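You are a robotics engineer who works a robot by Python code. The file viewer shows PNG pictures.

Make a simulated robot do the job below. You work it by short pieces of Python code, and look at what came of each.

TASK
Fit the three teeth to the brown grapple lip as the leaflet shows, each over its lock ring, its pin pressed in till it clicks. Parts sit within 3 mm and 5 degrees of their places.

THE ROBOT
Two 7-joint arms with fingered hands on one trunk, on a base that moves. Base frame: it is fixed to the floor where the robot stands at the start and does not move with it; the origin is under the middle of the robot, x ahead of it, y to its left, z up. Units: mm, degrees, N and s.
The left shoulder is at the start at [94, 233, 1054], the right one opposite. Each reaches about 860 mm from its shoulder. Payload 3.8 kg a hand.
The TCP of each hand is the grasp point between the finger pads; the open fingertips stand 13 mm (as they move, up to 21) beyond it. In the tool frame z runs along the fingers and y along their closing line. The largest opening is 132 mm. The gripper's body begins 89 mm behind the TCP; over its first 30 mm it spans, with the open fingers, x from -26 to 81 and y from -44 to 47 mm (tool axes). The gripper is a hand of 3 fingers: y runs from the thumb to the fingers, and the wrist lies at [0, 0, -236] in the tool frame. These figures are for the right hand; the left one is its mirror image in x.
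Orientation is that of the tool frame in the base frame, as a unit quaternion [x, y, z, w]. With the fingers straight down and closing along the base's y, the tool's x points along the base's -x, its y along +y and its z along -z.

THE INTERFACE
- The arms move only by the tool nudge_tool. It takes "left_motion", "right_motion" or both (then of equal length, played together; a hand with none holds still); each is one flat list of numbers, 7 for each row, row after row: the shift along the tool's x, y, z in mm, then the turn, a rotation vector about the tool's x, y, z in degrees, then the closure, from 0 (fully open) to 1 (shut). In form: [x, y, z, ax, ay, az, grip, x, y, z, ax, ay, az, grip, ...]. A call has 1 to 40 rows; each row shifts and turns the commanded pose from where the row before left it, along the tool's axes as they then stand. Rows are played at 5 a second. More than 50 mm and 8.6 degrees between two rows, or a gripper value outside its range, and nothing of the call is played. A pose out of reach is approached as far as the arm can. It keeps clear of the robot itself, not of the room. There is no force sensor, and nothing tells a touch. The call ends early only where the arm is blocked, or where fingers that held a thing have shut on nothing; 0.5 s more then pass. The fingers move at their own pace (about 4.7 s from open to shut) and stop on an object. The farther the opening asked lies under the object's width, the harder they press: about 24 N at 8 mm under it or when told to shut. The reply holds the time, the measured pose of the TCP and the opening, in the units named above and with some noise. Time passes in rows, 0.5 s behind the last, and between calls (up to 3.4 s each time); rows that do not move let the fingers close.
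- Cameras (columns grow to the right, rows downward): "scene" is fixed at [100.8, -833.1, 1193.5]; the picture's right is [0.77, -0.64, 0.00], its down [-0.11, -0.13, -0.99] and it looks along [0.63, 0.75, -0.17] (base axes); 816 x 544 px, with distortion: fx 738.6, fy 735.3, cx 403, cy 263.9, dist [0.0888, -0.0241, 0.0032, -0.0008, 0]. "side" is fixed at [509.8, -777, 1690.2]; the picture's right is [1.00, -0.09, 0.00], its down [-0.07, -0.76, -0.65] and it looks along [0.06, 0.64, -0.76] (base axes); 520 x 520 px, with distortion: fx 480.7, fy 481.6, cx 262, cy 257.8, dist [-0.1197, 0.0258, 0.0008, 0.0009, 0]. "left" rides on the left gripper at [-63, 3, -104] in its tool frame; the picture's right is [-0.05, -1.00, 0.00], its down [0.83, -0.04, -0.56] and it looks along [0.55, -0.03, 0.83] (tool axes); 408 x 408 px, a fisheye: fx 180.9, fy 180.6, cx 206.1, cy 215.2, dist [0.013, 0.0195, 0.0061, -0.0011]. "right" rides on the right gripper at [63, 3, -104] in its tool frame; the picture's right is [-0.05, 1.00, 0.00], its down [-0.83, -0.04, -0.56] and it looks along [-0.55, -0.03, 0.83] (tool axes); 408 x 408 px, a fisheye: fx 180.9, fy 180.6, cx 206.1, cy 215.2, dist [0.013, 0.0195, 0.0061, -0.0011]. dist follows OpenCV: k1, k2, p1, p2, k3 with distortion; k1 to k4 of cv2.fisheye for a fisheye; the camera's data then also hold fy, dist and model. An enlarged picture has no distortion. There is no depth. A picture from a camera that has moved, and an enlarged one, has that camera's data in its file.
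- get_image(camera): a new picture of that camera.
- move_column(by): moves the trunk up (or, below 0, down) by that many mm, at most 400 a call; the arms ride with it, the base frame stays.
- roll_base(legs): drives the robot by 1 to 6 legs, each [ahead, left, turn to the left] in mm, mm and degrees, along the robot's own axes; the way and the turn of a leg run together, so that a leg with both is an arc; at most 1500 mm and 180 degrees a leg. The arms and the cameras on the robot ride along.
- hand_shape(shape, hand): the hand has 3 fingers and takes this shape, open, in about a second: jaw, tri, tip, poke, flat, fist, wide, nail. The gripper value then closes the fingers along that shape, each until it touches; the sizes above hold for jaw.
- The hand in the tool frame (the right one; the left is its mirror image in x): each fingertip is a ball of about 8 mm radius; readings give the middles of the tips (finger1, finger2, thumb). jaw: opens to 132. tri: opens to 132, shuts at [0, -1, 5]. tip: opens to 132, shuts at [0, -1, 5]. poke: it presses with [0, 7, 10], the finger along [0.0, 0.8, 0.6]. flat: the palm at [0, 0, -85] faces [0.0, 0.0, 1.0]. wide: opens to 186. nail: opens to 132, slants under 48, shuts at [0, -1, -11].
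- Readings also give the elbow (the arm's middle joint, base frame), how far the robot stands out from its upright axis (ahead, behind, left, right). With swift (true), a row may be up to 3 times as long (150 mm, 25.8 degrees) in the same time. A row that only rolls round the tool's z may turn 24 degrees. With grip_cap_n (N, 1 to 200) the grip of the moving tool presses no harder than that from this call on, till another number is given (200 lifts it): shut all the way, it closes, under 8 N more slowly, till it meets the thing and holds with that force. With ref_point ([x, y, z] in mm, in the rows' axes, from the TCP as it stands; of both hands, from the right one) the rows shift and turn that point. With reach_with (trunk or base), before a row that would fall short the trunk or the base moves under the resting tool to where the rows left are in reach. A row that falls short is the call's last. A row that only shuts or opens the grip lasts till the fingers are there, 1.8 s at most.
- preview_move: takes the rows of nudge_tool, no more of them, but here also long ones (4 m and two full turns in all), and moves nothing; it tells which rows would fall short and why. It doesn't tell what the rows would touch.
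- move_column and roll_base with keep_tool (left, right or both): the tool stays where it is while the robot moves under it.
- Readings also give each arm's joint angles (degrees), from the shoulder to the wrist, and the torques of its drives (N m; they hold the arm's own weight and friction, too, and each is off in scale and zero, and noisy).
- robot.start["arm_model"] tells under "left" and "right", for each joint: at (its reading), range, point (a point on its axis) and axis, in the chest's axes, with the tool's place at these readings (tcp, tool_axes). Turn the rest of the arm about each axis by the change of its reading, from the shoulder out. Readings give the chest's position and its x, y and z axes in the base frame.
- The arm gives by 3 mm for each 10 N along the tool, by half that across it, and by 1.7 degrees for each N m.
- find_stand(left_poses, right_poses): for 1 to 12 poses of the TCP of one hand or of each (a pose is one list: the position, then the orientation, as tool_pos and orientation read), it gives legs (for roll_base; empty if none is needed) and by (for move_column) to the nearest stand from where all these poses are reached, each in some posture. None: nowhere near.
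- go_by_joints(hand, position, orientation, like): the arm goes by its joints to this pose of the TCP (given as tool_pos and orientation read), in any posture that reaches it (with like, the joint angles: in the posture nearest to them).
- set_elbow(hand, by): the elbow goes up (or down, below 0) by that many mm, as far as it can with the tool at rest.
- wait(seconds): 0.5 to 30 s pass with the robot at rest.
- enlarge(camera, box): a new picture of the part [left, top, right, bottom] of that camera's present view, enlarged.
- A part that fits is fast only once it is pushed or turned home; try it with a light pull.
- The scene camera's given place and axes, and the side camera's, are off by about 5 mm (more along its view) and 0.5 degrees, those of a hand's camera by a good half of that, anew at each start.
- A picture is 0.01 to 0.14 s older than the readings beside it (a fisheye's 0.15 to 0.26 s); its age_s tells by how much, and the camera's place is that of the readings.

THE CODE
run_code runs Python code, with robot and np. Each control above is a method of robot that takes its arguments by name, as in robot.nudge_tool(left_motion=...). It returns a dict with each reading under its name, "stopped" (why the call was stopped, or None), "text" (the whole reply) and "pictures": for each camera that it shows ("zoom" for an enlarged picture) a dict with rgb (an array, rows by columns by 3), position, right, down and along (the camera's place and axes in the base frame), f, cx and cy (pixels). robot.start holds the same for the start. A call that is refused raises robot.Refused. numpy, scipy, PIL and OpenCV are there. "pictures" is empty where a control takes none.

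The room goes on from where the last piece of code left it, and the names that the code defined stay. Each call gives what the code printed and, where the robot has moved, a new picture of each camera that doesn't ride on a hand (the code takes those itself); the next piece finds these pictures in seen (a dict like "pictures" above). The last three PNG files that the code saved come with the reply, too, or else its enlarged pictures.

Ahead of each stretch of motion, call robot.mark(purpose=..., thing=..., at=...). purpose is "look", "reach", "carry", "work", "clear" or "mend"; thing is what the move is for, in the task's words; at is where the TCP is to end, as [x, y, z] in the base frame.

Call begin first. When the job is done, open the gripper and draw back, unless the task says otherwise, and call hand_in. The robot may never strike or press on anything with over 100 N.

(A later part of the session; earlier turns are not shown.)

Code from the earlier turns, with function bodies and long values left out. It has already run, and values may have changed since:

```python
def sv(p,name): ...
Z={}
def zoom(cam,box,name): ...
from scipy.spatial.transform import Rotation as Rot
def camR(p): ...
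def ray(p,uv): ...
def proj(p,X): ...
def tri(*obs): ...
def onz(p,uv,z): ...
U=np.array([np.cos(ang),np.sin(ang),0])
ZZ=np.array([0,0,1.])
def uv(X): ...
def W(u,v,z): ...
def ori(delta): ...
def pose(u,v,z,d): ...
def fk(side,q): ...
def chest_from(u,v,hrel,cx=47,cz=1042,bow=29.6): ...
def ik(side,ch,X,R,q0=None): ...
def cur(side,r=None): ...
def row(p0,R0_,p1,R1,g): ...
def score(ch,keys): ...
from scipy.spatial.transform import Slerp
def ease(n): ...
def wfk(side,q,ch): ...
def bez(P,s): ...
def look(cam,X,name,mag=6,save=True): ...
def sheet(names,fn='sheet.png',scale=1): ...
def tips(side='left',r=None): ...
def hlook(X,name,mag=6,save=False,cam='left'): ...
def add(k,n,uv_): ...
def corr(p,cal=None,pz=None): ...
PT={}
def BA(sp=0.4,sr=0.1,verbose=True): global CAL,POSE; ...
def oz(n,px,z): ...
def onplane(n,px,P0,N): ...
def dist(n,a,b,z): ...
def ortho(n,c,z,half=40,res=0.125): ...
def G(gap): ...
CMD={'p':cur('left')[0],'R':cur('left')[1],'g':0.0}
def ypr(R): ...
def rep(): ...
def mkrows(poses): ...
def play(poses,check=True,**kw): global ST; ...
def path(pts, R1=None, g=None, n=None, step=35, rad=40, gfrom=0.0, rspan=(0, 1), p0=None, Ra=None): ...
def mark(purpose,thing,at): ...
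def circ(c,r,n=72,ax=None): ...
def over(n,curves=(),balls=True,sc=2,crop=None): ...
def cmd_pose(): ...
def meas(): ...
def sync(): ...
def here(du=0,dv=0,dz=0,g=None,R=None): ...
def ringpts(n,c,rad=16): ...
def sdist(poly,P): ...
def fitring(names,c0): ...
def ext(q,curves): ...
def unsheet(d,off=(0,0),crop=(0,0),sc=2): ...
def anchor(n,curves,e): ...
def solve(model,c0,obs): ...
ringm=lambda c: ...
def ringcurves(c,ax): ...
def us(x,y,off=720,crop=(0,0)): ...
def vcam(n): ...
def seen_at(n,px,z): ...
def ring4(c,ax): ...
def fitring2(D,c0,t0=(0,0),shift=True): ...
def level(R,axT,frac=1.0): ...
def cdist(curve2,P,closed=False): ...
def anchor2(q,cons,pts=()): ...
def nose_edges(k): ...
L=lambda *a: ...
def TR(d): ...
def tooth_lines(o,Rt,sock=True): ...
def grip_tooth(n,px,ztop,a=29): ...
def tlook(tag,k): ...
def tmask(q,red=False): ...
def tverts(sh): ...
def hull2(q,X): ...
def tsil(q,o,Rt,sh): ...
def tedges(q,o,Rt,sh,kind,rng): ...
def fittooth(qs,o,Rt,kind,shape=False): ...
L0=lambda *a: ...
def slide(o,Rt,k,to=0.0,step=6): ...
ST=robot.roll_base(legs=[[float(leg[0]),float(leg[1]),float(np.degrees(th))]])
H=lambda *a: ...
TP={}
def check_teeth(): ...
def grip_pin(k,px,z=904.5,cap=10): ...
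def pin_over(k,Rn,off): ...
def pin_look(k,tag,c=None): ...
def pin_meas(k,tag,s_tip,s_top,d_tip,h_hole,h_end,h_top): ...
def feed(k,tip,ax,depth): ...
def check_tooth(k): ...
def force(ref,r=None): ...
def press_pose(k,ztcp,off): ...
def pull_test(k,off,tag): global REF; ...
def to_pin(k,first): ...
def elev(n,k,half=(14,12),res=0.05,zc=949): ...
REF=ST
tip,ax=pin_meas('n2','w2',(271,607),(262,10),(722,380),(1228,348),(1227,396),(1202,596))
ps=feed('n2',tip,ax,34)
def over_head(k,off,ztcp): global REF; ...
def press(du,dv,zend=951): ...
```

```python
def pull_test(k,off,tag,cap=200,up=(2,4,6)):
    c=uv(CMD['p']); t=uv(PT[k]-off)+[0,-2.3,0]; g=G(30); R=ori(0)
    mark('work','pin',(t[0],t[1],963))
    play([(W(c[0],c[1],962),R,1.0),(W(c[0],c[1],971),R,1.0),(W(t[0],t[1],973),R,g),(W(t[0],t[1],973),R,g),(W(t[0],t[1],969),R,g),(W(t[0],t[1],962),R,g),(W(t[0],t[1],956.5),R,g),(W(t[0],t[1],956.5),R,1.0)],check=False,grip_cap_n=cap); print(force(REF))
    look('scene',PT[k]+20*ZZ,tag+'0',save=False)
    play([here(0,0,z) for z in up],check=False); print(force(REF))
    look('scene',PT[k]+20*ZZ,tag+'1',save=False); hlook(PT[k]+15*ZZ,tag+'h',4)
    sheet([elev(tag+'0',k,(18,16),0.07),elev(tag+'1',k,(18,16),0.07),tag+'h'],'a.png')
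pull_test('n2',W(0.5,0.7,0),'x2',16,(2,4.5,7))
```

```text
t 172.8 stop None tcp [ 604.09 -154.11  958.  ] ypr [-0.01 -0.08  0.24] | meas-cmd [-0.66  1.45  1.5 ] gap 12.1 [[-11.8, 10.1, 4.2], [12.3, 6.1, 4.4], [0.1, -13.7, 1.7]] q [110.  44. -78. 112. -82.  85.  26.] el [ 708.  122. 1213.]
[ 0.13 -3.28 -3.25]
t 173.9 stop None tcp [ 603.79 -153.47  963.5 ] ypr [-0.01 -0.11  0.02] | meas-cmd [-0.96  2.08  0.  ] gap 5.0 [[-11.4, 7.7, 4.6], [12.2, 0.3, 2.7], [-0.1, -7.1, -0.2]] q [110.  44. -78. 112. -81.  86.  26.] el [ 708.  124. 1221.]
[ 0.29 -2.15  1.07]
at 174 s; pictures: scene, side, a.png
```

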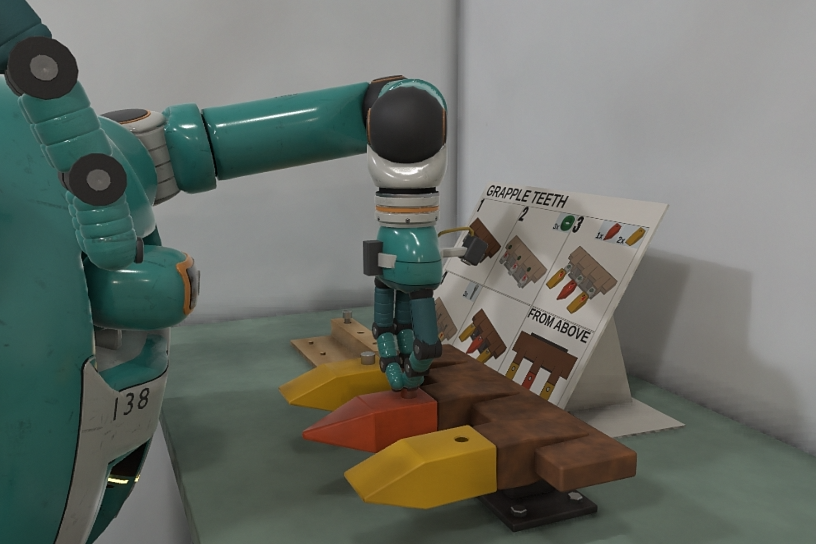

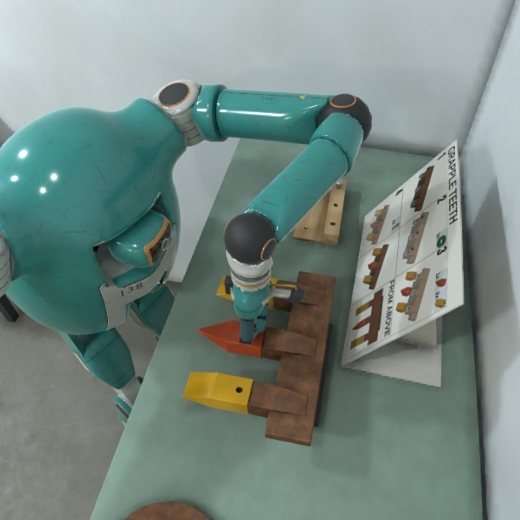

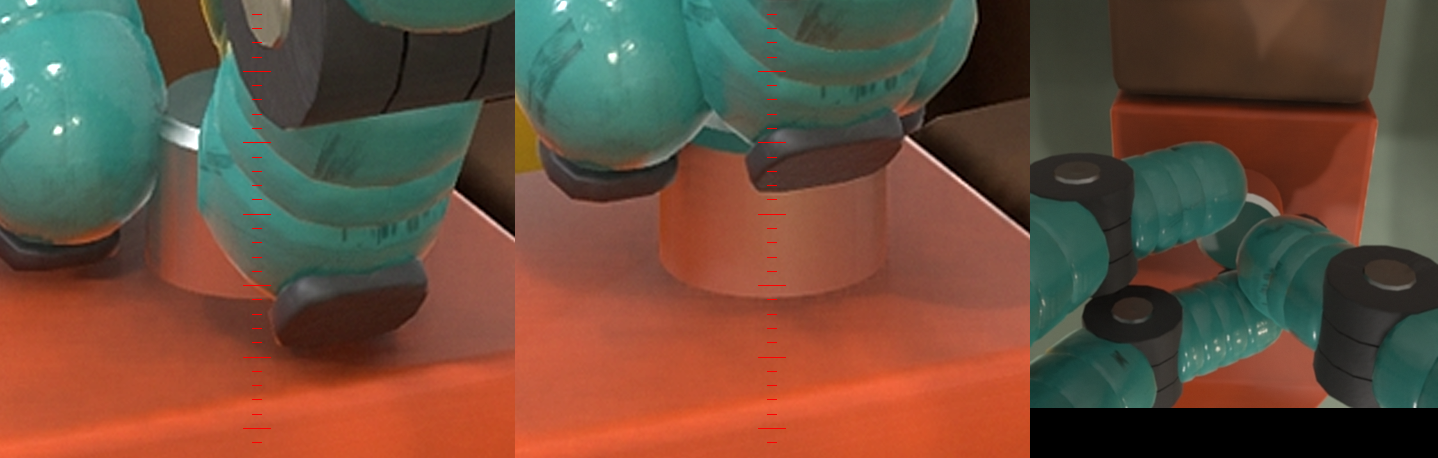

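```python
def to_pin(k,first):
    tg=uv(PT[k]-W(-0.3,4.2,0)); c0=uv(CMD['p']); mark('reach','pin',(tg[0],tg[1],905)); g=G(34)
    play(first+path([(c0[0],c0[1],1002),(672,0,1000),(tg[0],tg[1]-10,975),(tg[0],tg[1],950),(tg[0],tg[1],931)],ori(0),g,step=28,rad=36)+[(W(tg[0],tg[1],926),ori(0),g)])
    hlook(PT[k],k+'_h',4); look('scene',PT[k]+10*ZZ,k+'_s',save=False); cv=[circ(PT[k],7.2)]
    sheet([over(k+'_s',cv,False,crop=(230,110,590,430)),over(k+'_h',cv,False)],'a.png')
to_pin('pin1',[here(0,0,0.5,G(34)),here(0,0,1.5,G(34))])
check_tooth('n2'); check_tooth('n3')
look('scene',PT['n1']+10*ZZ,'e1b_s',save=False); look('scene',PT['n2']+10*ZZ,'e2_s',save=False)
sheet([elev('e1_s','n1',(12,12)),elev('e1b_s','n1',(12,12)),elev('e2_s','n2',(12,12))],'b.png')
```

```text
t 179.7 stop None tcp [712.81 337.52 927.8 ] ypr [-0.01  0.    0.  ] | meas-cmd [-0.19 -0.06  1.8 ] gap 34.7 [[-12.0, 26.3, 4.9], [12.3, 24.9, 5.1], [-0.4, -25.7, 3.5]] q [ 87. 128. -90. 121. -77.  68. -56.] el [ 468.  470. 1272.]
tooth [ 604.01 -153.44  944.71] ypr [-0.12 -1.38  0.77] med 0.083 [79, 126] 
n2 [-1.23 -0.89  8.21]
tooth [ 604.28 -262.74  944.45] ypr [ 0.08 -1.56  0.67] med 0.116 [190, 177] 
n3 [-0.94 -0.    7.88]
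at 180 s; pictures: scene, side, a.png, b.png
```

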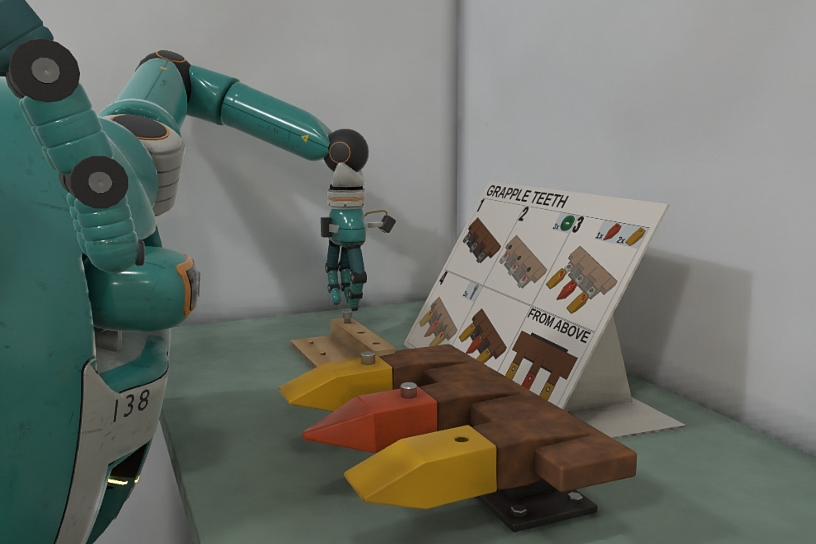

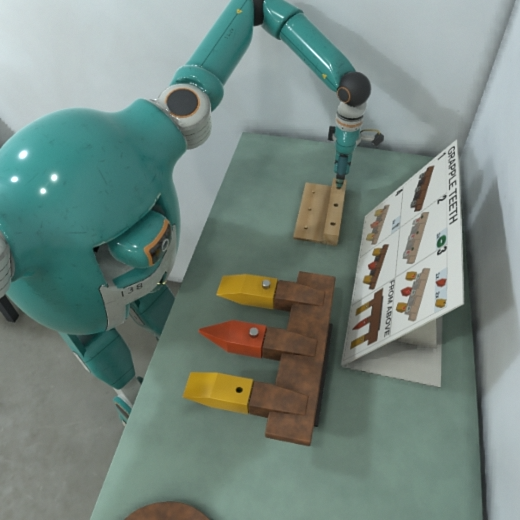

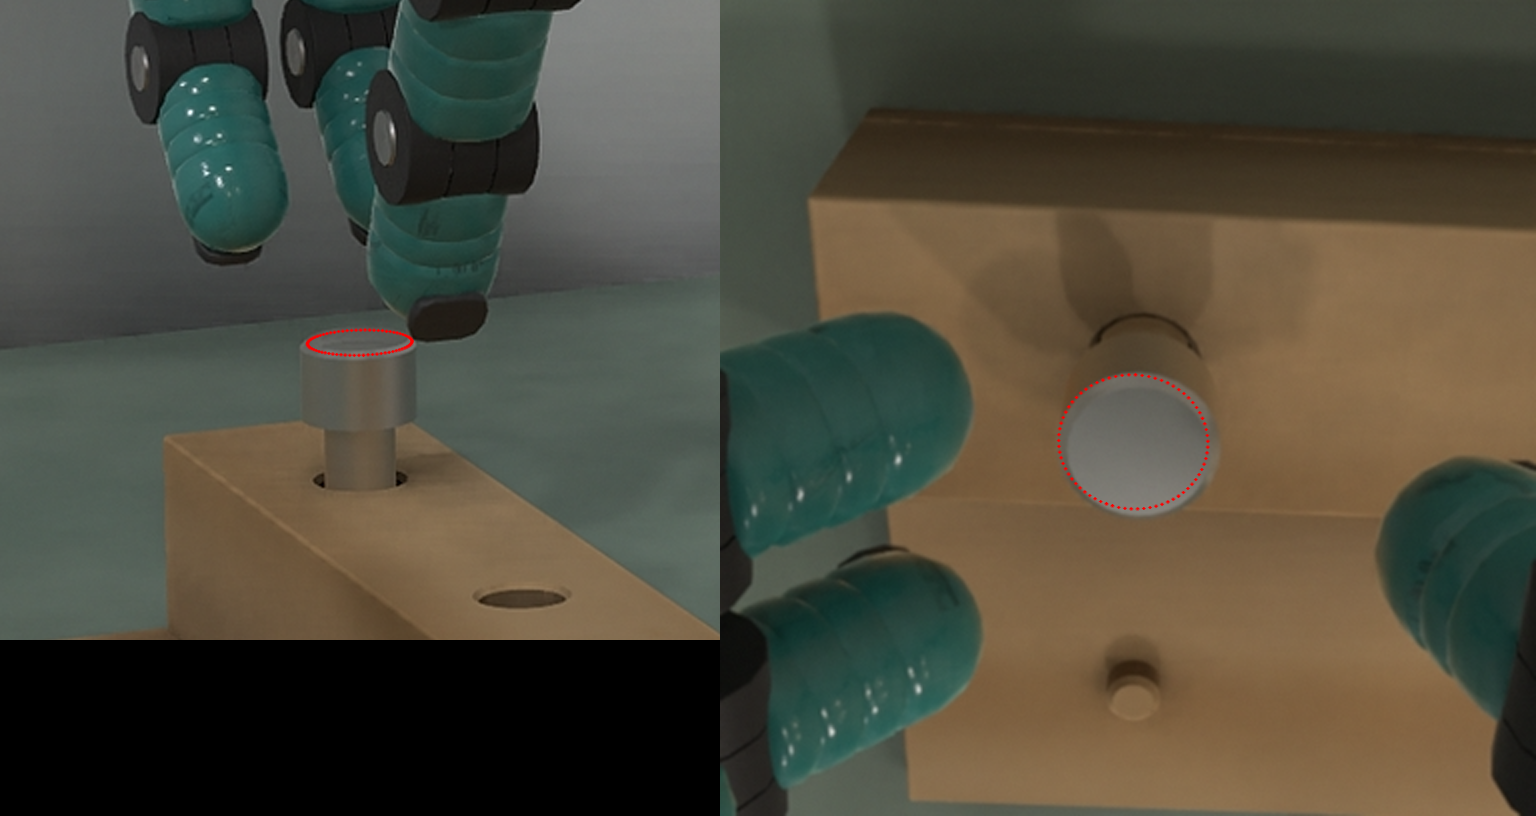

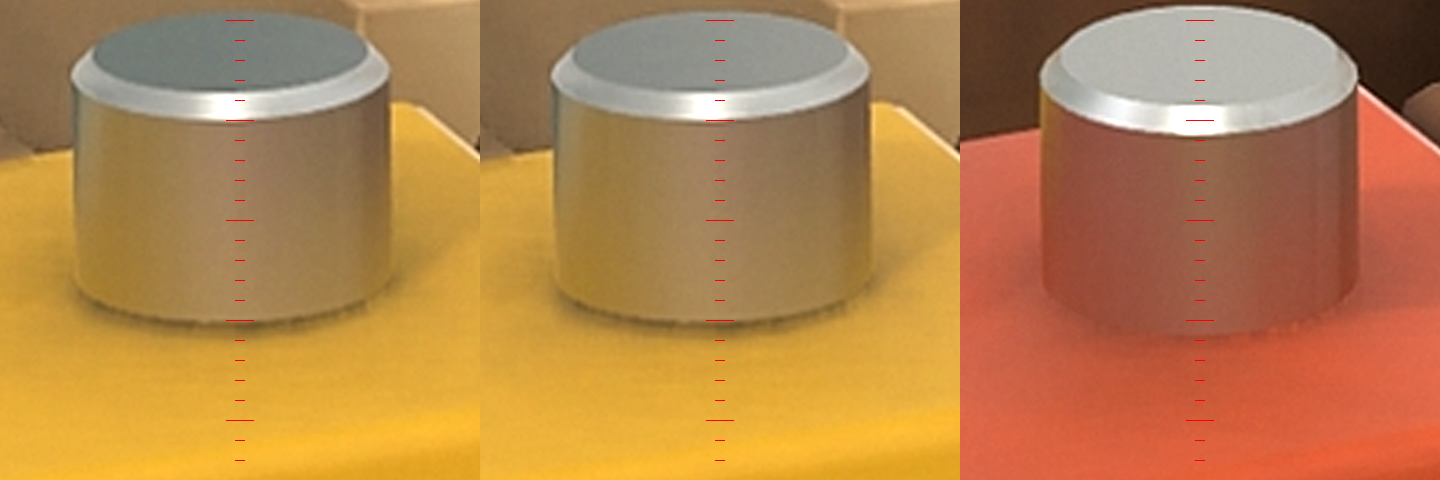

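```python
grip_pin('pin1',us(1138,449))
assert 6<ST['left_finger_gap']<12
PTIP=np.array([0.5,1.2,50.5]); Rn=Rot.from_rotvec(np.radians(2.2)*U)*ori(0)
tg=pin_over('n3',Rn,W(0.0,0.7,0.4)); c0=uv(CMD['p']); mark('carry','pin',tg)
lift=[here(0,0,z) for z in (4,12,23,37)]
play(lift+path([(c0[0],c0[1],985),(695,130,1030),(tg[0],tg[1],1036),tg],Rn,step=27,rad=40,p0=lift[-1][0]))
REF=ST
pin_look('n3','w3')
```

```text
pin in tool [ 0.58  3.61 20.9 ]
[-0.58  1.31  0.  ]
t 182.7 stop None tcp [712.09 338.14 905.7 ] ypr [-0.01  0.    0.  ] | meas-cmd [-0.33 -0.75  1.2 ] gap 8.2 [[-12.1, 12.0, 5.1], [11.4, 11.6, 5.1], [-0.5, -11.7, 2.9]] q [ 85. 126. -93. 121. -78.  64. -55.] el [ 473.  467. 1270.]
[ 604.78 -266.58 1001.46]
t 189.4 stop None tcp [ 603.21 -264.99 1003.6 ] ypr [-0.01 -0.02  2.2 ] | meas-cmd [-1.57  1.59  2.14] gap 6.0 [[-11.8, 12.4, 3.4], [12.2, 10.9, 5.7], [-0.1, -10.4, 3.5]] q [117.  25. -76.  83. -77.  93.  18.] el [ 666.   15. 1234.]
at 189 s; pictures: scene, side, a.png
```

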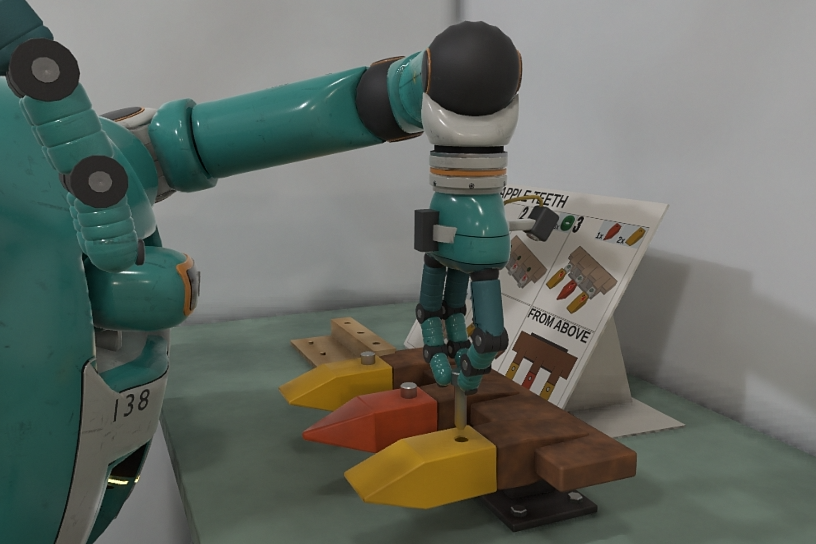

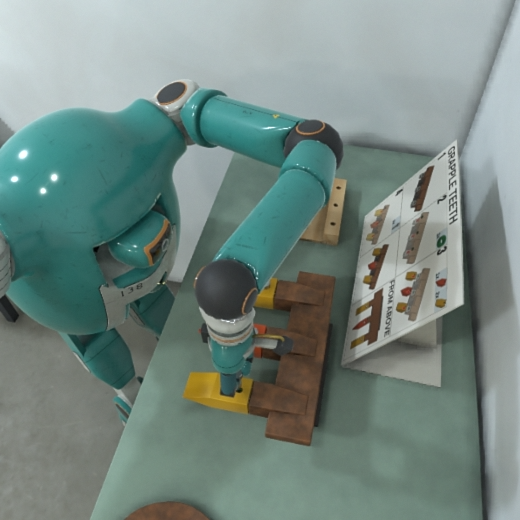

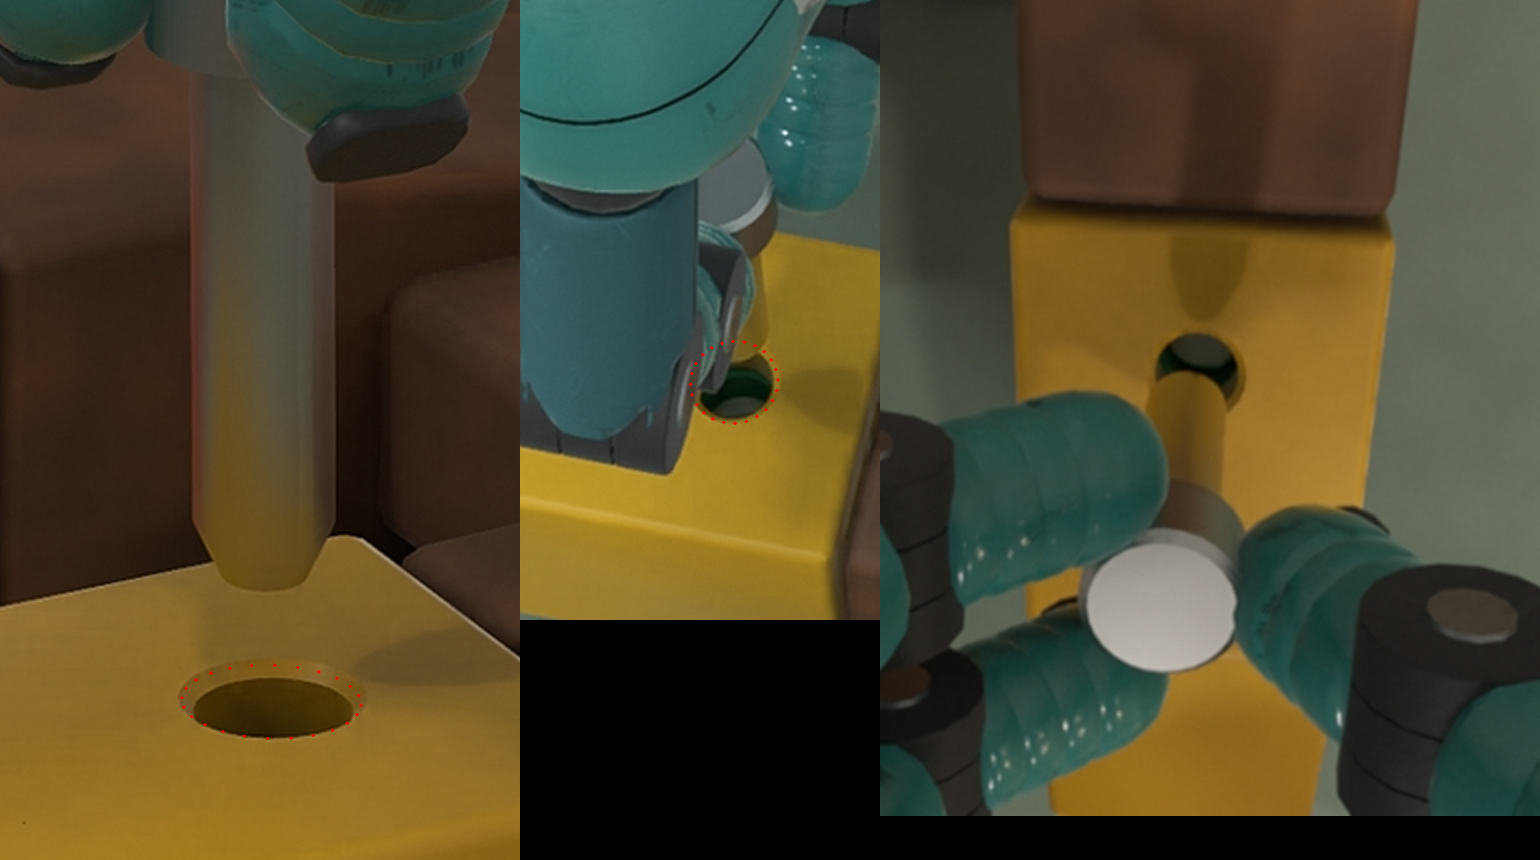

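```python
tip,ax=pin_meas('n3','w3',(264,571),(260.5,-112),(744,345),(1201,372),(1186,408),(1162,607))
assert np.linalg.norm((tip-TP['n3'][0])[:2])<3.5 and ax[2]>0.995
ps=feed('n3',tip,ax,35); mark('work','pin',uv(ps[-1][0])); play(ps); print(force(REF))
pin_look('n3','w3b')
```

```text
cam shift [ 0.43 -1.36 -0.2 ] res [ 0.16 -0.05]
tip-hole [0.59 1.83 8.68] lean [-1.59 -0.97] res [ 1.55  0.44  0.16 -0.34 -1.76 -0.56  0.03  0.69 -2.76 -0.62]
t 191.8 stop None tcp [ 604.22 -267.92  963.3 ] ypr [-0.1   1.55  1.04] | meas-cmd [-1.69 -0.33  5.5 ] gap 8.0 [[-11.8, 12.4, 3.4], [12.4, 10.4, 4.2], [-0.9, -9.7, 2.8]] q [113.  25. -77.  84. -80.  88.  18.] el [ 674.   23. 1204.]
[ -1.14  -1.02 -12.49]
at 192 s; pictures: scene, side, a.png
```

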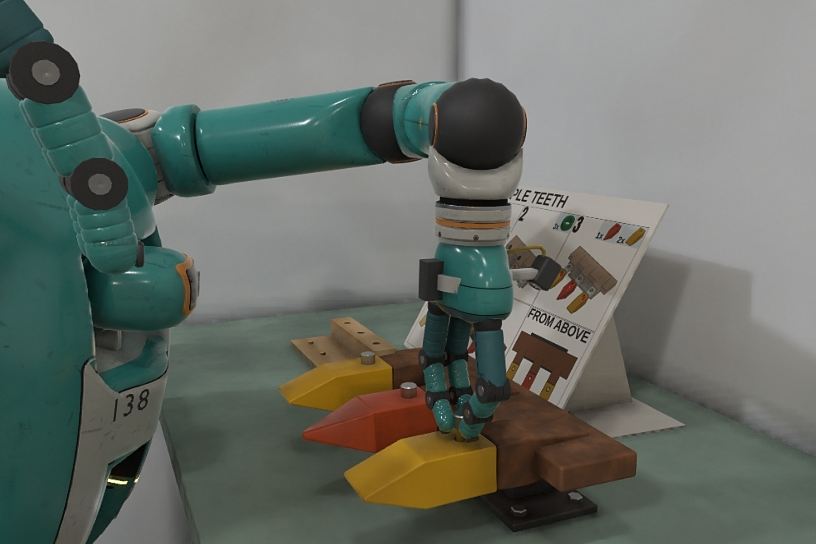

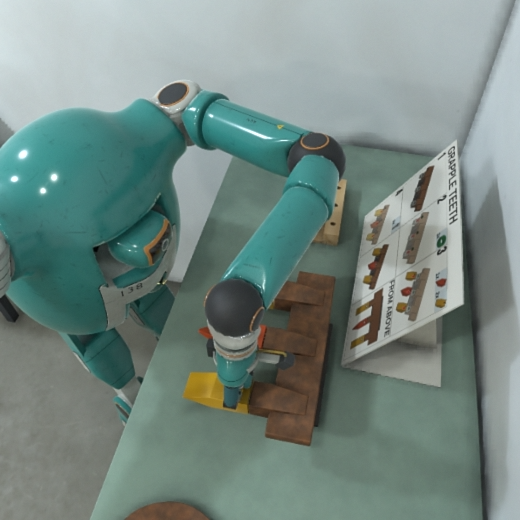

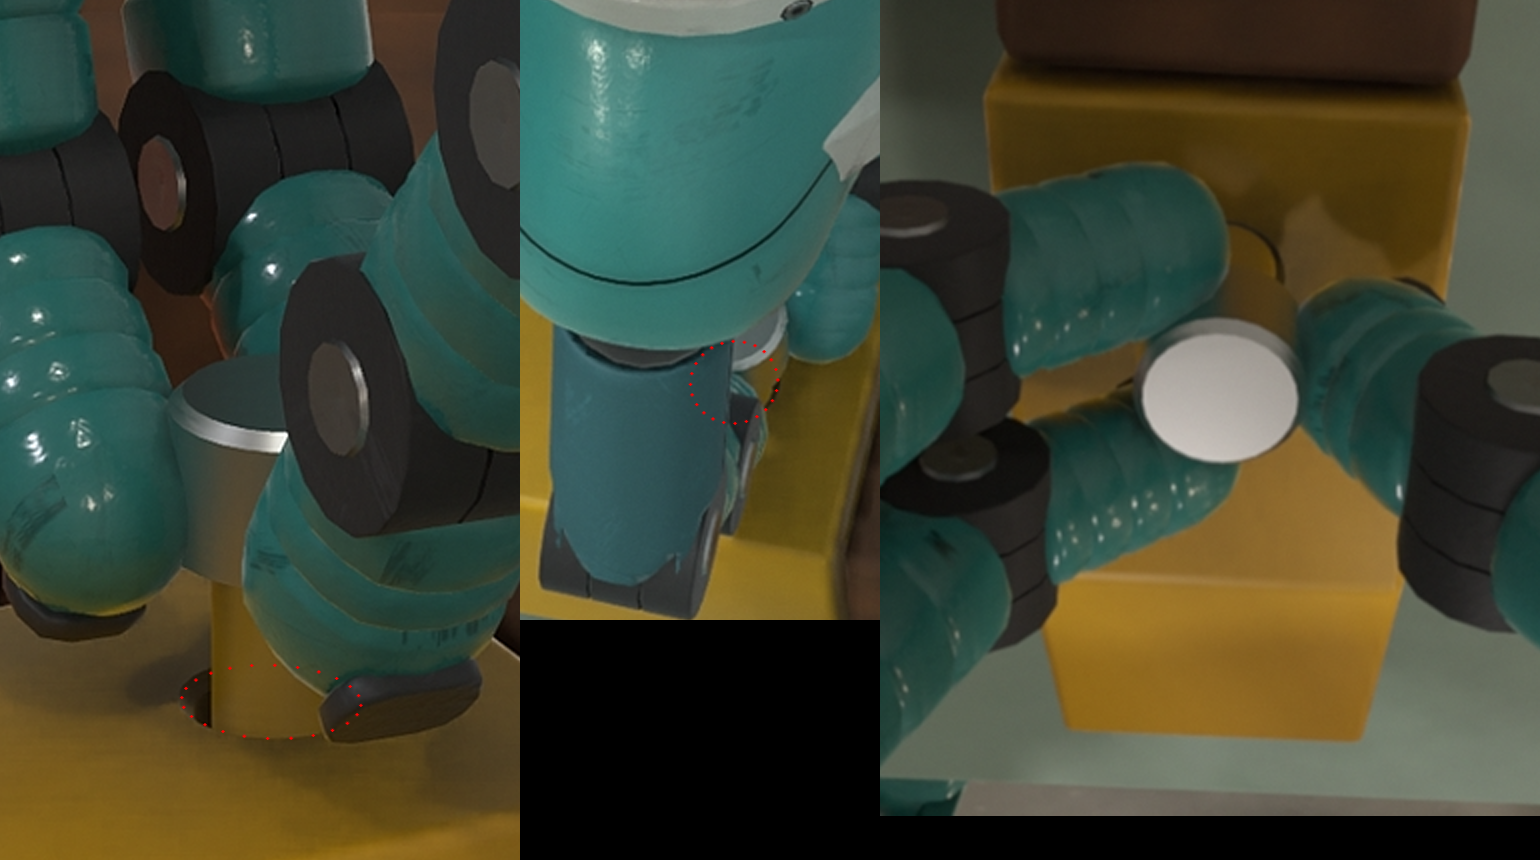

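```python
over_head('n3',W(0.3,0.9,0),985)
pin_look('n3','w3c')
```

```text
t 194.6 stop None tcp [ 603.22 -260.27  986.7 ] ypr [ 0.11 -0.13 -0.1 ] | meas-cmd [-1.7   0.37  1.7 ] gap 0.0 [[-12.0, 2.7, 4.8], [12.6, 5.2, 4.3], [0.1, -4.2, 3.4]] q [115.  28. -76.  88. -80.  89.  20.] el [ 677.   30. 1221.]
at 195 s; pictures: scene, side, a.png
```

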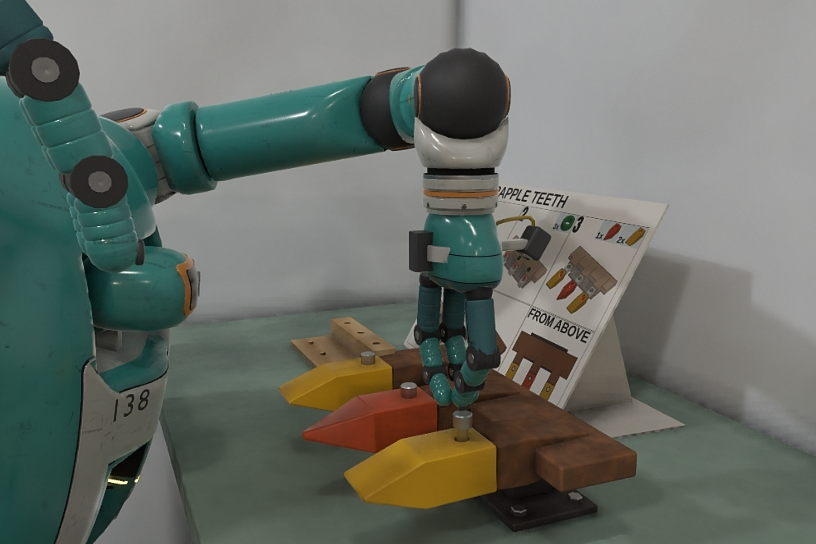

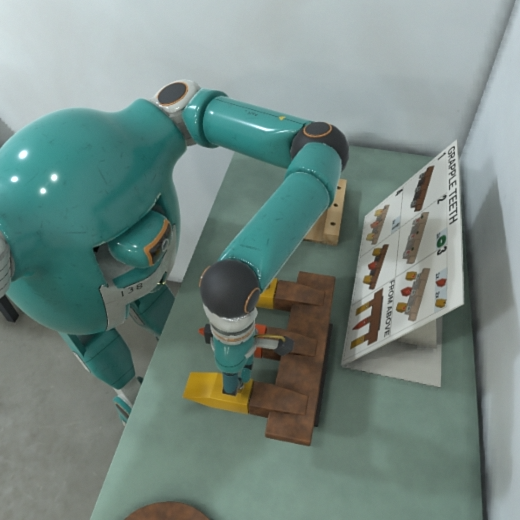

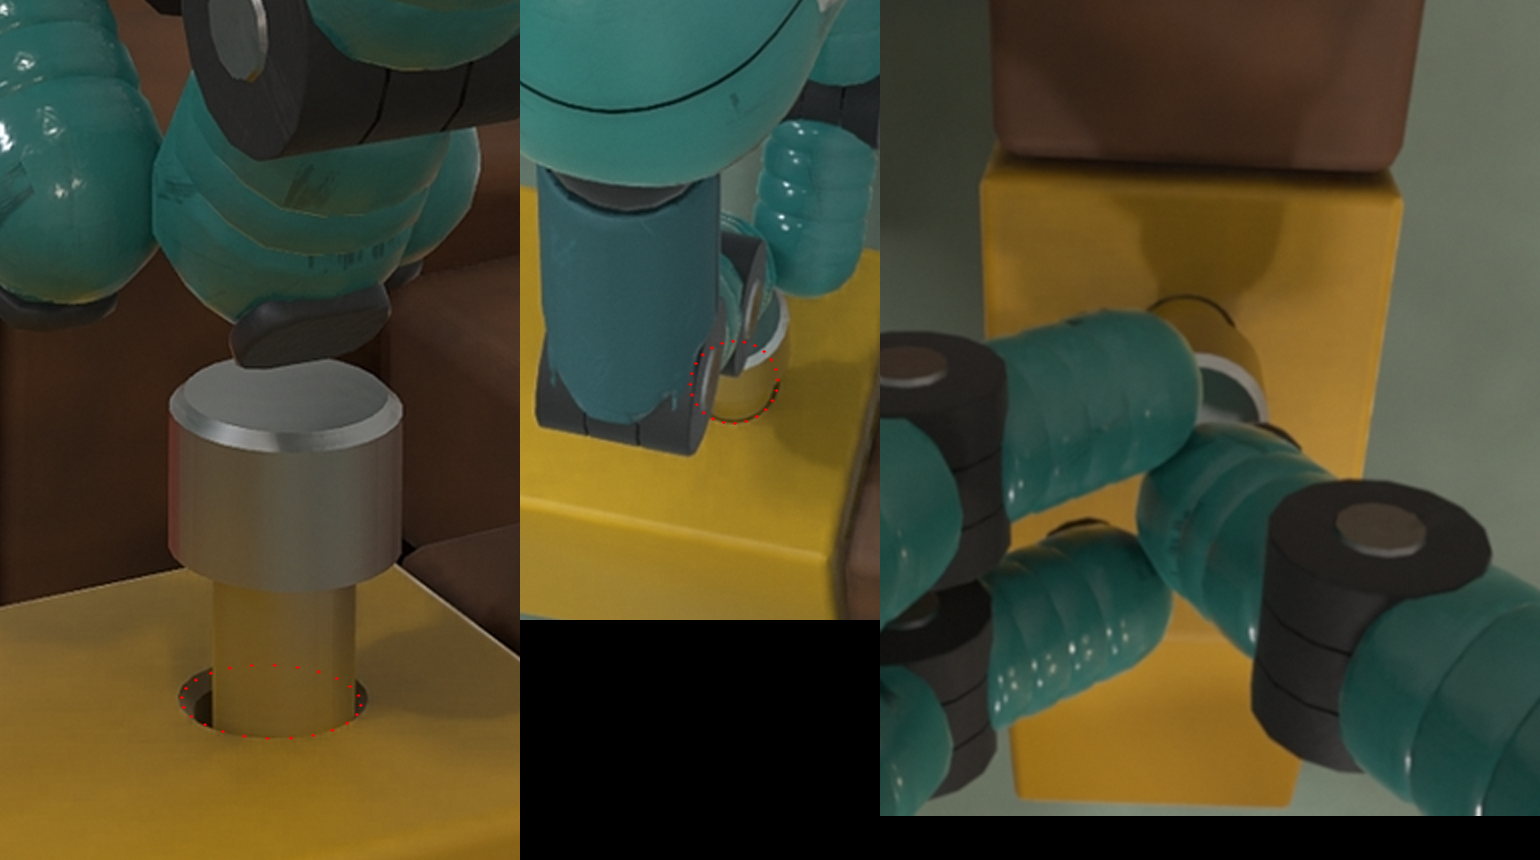

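```python
press(0,0.3,959); look('scene',PT['n3']+10*ZZ,'y1',save=False)
play([here(0,0,-z) for z in (4,7.5,10)],check=False); print(force(REF)); look('scene',PT['n3']+10*ZZ,'y2',save=False)
sheet([elev('y1','n3',(14,12)),elev('y2','n3',(14,12))],'a.png')
```

```text
t 196.3 stop None tcp [ 604.24 -260.17  966.1 ] ypr [ 0.11 -0.28 -0.31] | meas-cmd [-0.68  0.17  7.1 ] gap 0.0 [[-12.3, 1.2, 3.6], [11.8, 2.5, 3.1], [-0.1, 0.2, -0.1]] q [113.  27. -77.  89. -82.  88.  20.] el [ 676.   32. 1211.]
[ -2.39  -1.73 -13.45]
t 197.0 stop None tcp [ 605.21 -259.24  966.3 ] ypr [ 0.11 -0.46 -0.74] | meas-cmd [ 0.29  1.1  17.3 ] gap 0.0 [[-11.6, 3.8, 4.3], [11.8, 2.5, 3.1], [-0.1, 0.2, -0.1]] q [113.  27. -77.  89. -82.  87.  20.] el [ 679.   30. 1210.]
[ -2.87  -3.96 -33.09]
at 197 s; pictures: scene, side, a.png
```

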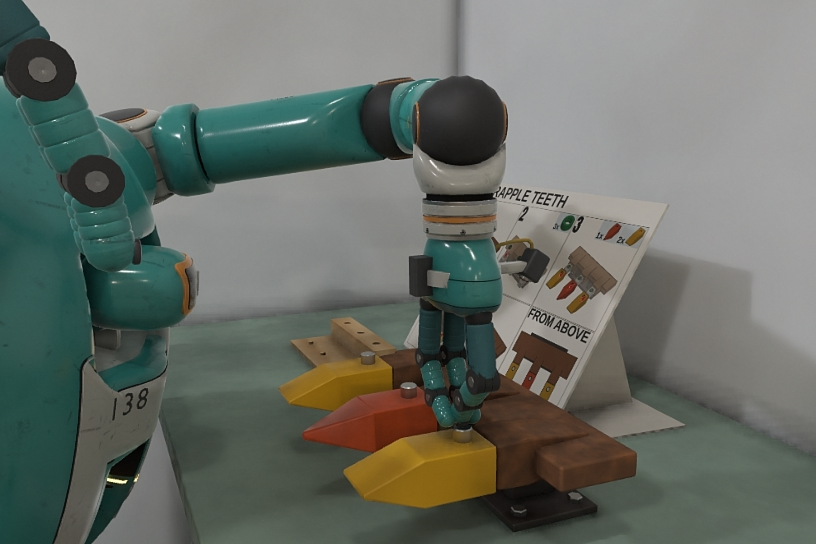

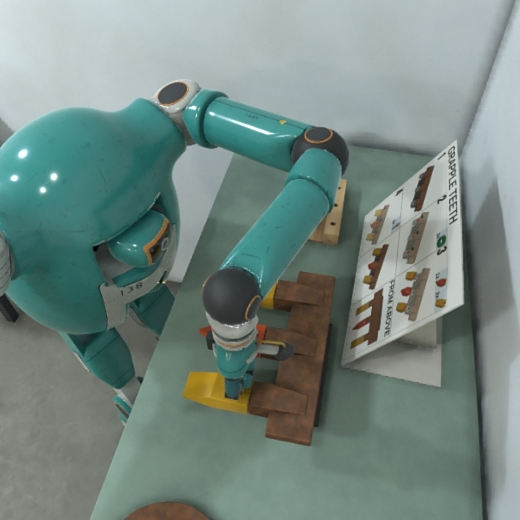

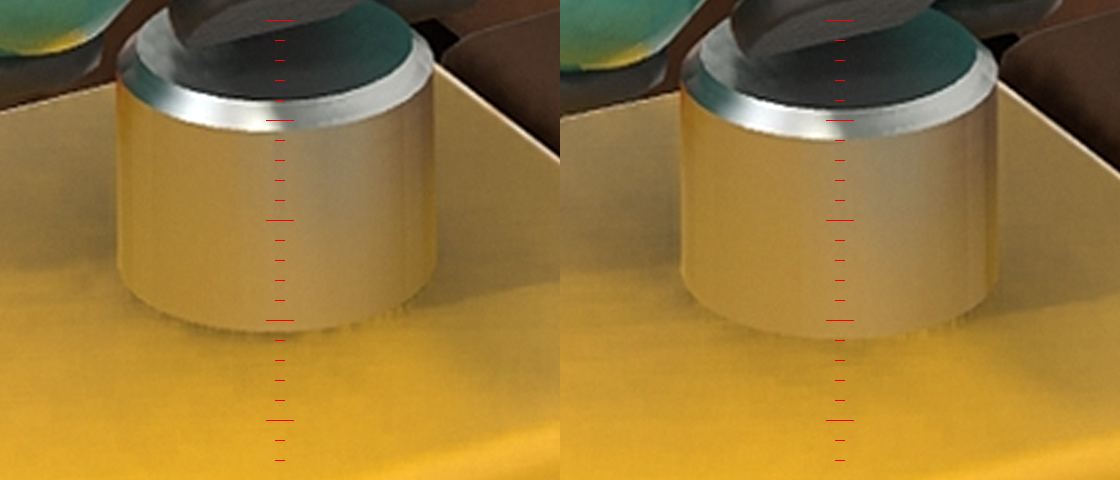

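```python
u3=lambda x,y,off,crop:((x-off+.5)/3-.5+crop[0],(y+.5)/3-.5+crop[1])
X,e=tri((corr('e1_s'),u3(398.5,127.5,0,(280,150))),(corr('e1_d'),u3(1080,286,780,(170,150)))); print(uv(X-PT['n1']),e)
check_tooth('n3')
sheet([elev(n,k,(12,16),0.1,958) for n,k in (('w1c_s','n1'),('w1d_s','n1'),('w2b_s','n2'),('w2c_s','n2'),('w3b_s','n3'),('w3c_s','n3'))],'a.png')
hlook(PT['n2']+12*ZZ,'v2_h',6); hlook(PT['n1']+12*ZZ,'v1_h',6); sheet(['v2_h','v1_h'],'b.png',1.8)
```

```text
[-0.36  0.68 19.36] [0.16, 0.16]
tooth [ 604.5  -263.11  944.12] ypr [-0.11  0.01  0.9 ] med 0.069 [165, 140] 
n3 [-0.72 -0.37  7.56]
at 197 s; pictures: a.png, b.png
```

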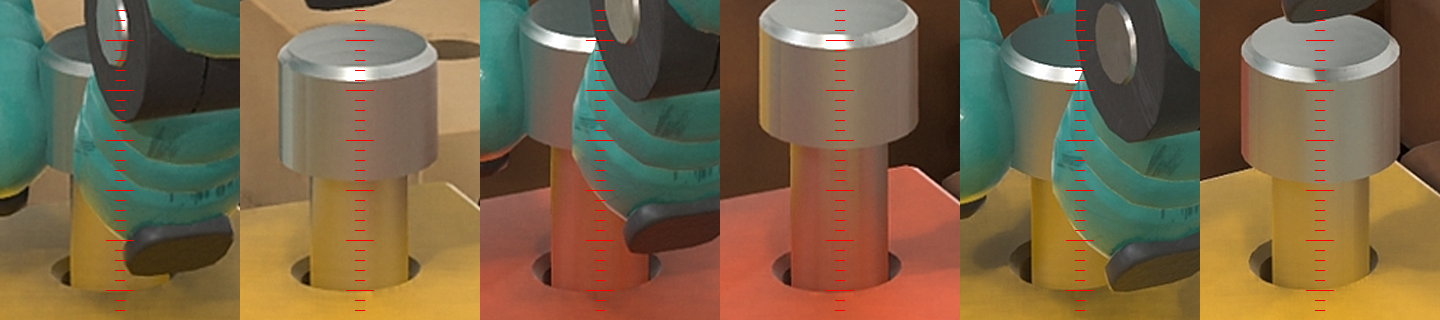

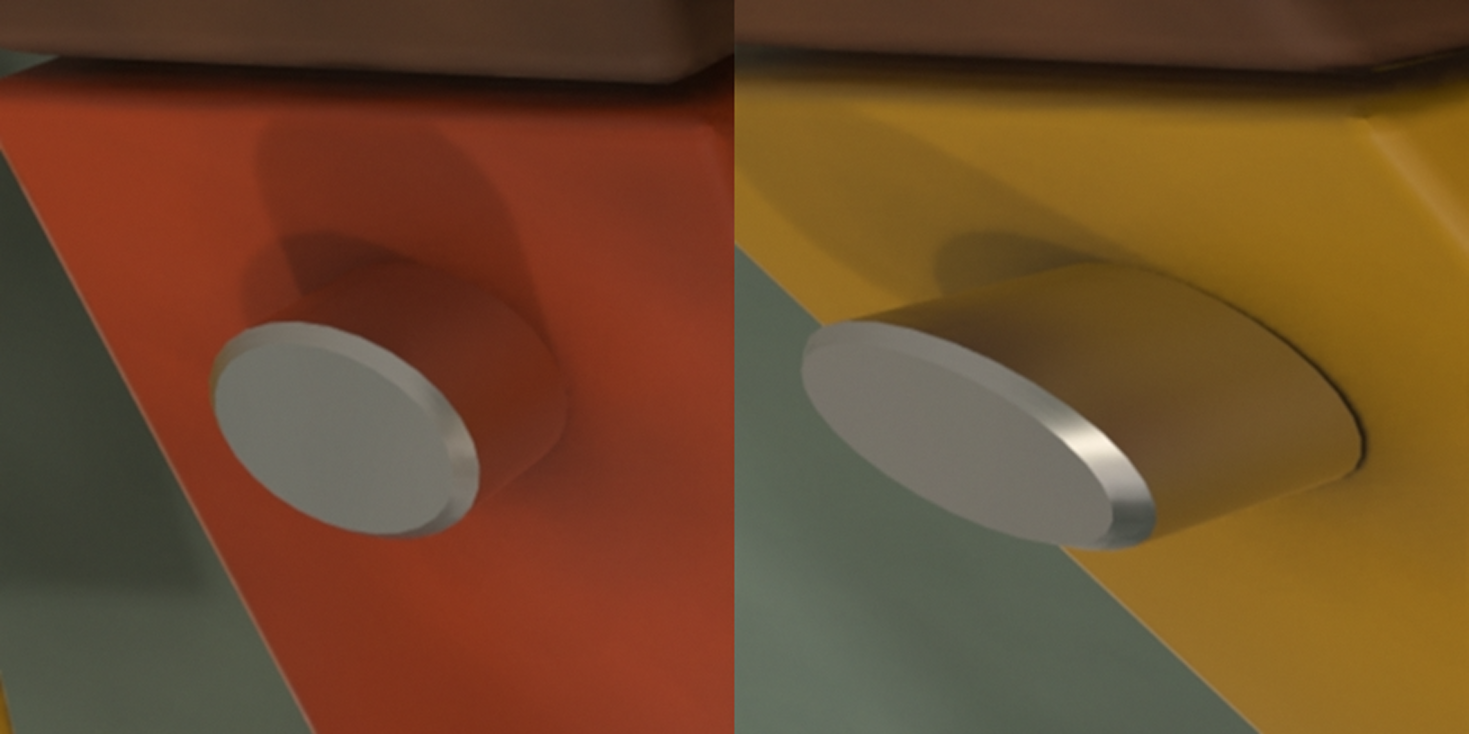

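```python
pull_test('n3',W(-0.3,0.3,0),'x3',9,(3,6))
```

```text
t 200.4 stop None tcp [ 604.23 -264.57  957.6 ] ypr [-0.01  0.    0.  ] | meas-cmd [-1.29  0.77  1.1 ] gap 11.7 [[-12.4, 8.7, 4.8], [11.5, 8.1, 3.8], [-0.5, -14.1, 2.4]] q [113.  26. -78.  87. -82.  87.  20.] el [ 676.   23. 1204.]
[ 0.01 -2.83 -1.59]
t 201.3 stop None tcp [ 604.86 -264.58  963.5 ] ypr [-0.01 -0.02 -0.11] | meas-cmd [-0.65  0.76  1.  ] gap 9.2 [[-12.6, 8.1, 3.9], [11.9, 6.0, 4.9], [0.9, -9.7, 0.1]] q [113.  26. -77.  87. -82.  88.  19.] el [ 675.   24. 1206.]
[-0.08 -3.    0.42]
at 201 s; pictures: scene, side, a.png
```

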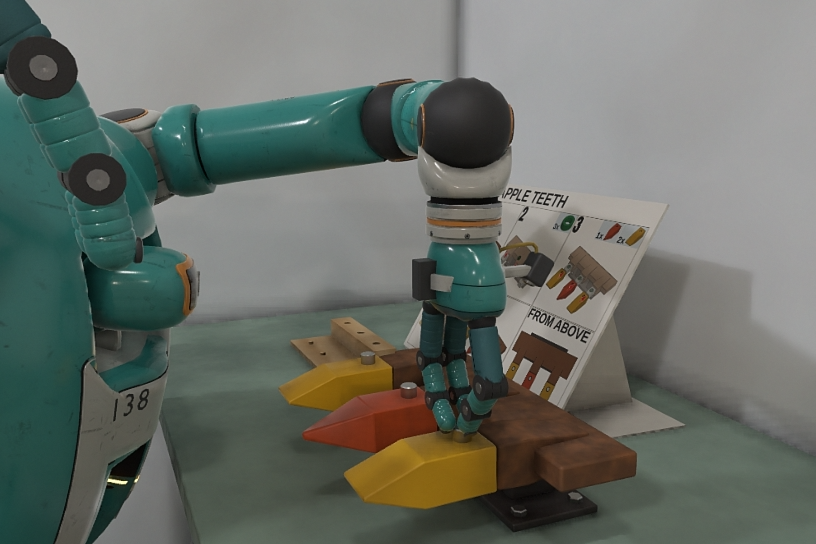

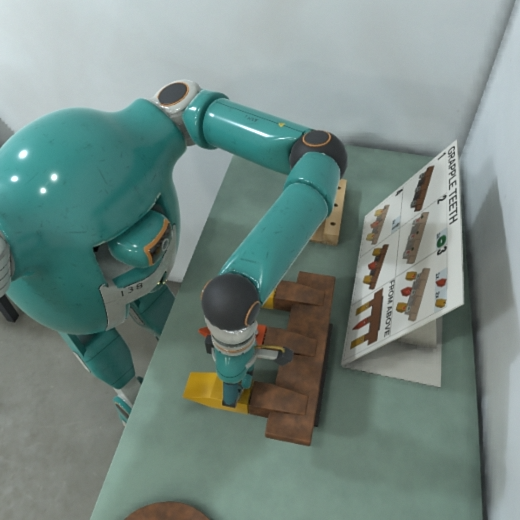

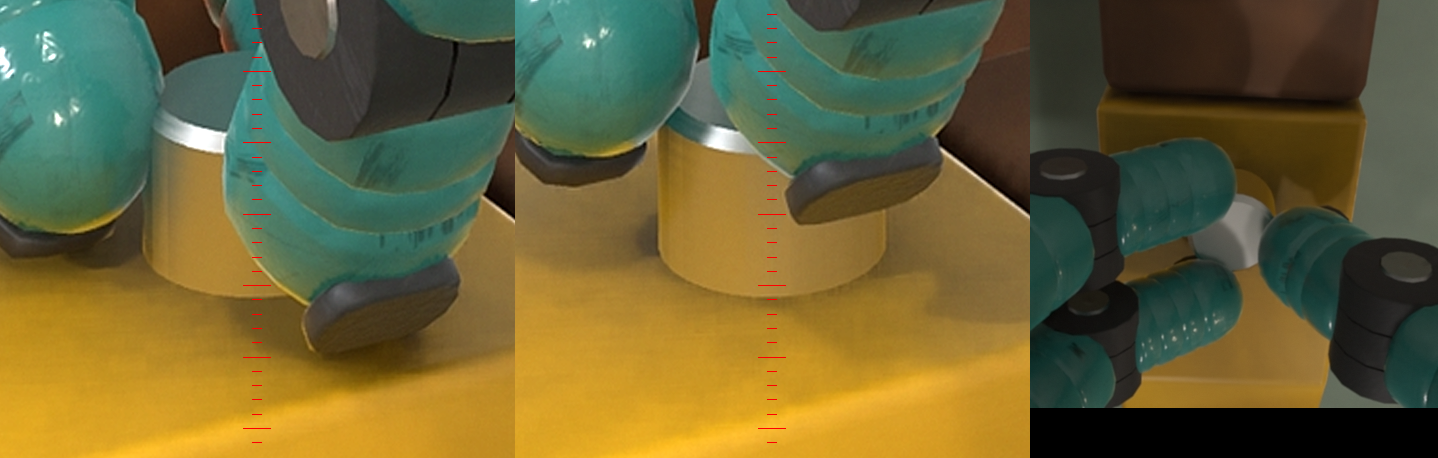

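```python
c0=uv(CMD['p']); t=(604.6,-41.0); mark('mend','pin',(t[0],t[1],966)); g=G(26)
first=[here(0,0,0.3,g),here(0,0,1,g),here(0,0,5,g)]
ps=path([(c0[0],c0[1],995),(t[0],t[1],995),(t[0],t[1],973)],ori(0),1.0,step=24,rad=25,p0=first[-1][0])
ps=[(p,R,g if i<3 else 1.0) for i,(p,R,_) in enumerate(ps)]
play(first+ps+[(W(t[0],t[1],z),ori(0),1.0) for z in (968.5,965.5,964)],grip_cap_n=200)
REF=Z['w1d_h']['ST']; print(force(REF)); look('scene',PT['n1']+10*ZZ,'z1s',save=False)
play([here(0,0,-z) for z in (4,8.5,12.5,15)],check=False); print(force(REF)); look('scene',PT['n1']+10*ZZ,'z2s',save=False)
sheet([elev(n,'n1',(12,12)) for n in ('e1b_s','z1s','z2s')],'a.png')
```

```text
t 205.8 stop None tcp [604.48 -41.29 968.6 ] ypr [-0.12 -0.16 -0.32] | meas-cmd [-0.12 -0.29  4.6 ] gap 0.0 [[-12.3, 0.1, 2.6], [13.0, 0.3, 3.3], [0.2, -2.8, 1.8]] q [105.  65. -74. 132. -80.  85.  25.] el [ 703.  241. 1224.]
[-0.07  1.07 -7.35]
t 207.0 stop None tcp [602.95 -43.12 965.8 ] ypr [ 0.11 -0.72 -0.94] | meas-cmd [-1.65 -2.12 16.8 ] gap 0.0 [[-11.2, 1.2, 2.5], [13.0, 0.3, 3.3], [-1.0, -0.7, -0.2]] q [105.  65. -74. 133. -81.  85.  26.] el [ 706.  242. 1220.]
[ -0.34  -1.59 -41.67]
at 207 s; pictures: scene, side, a.png
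```

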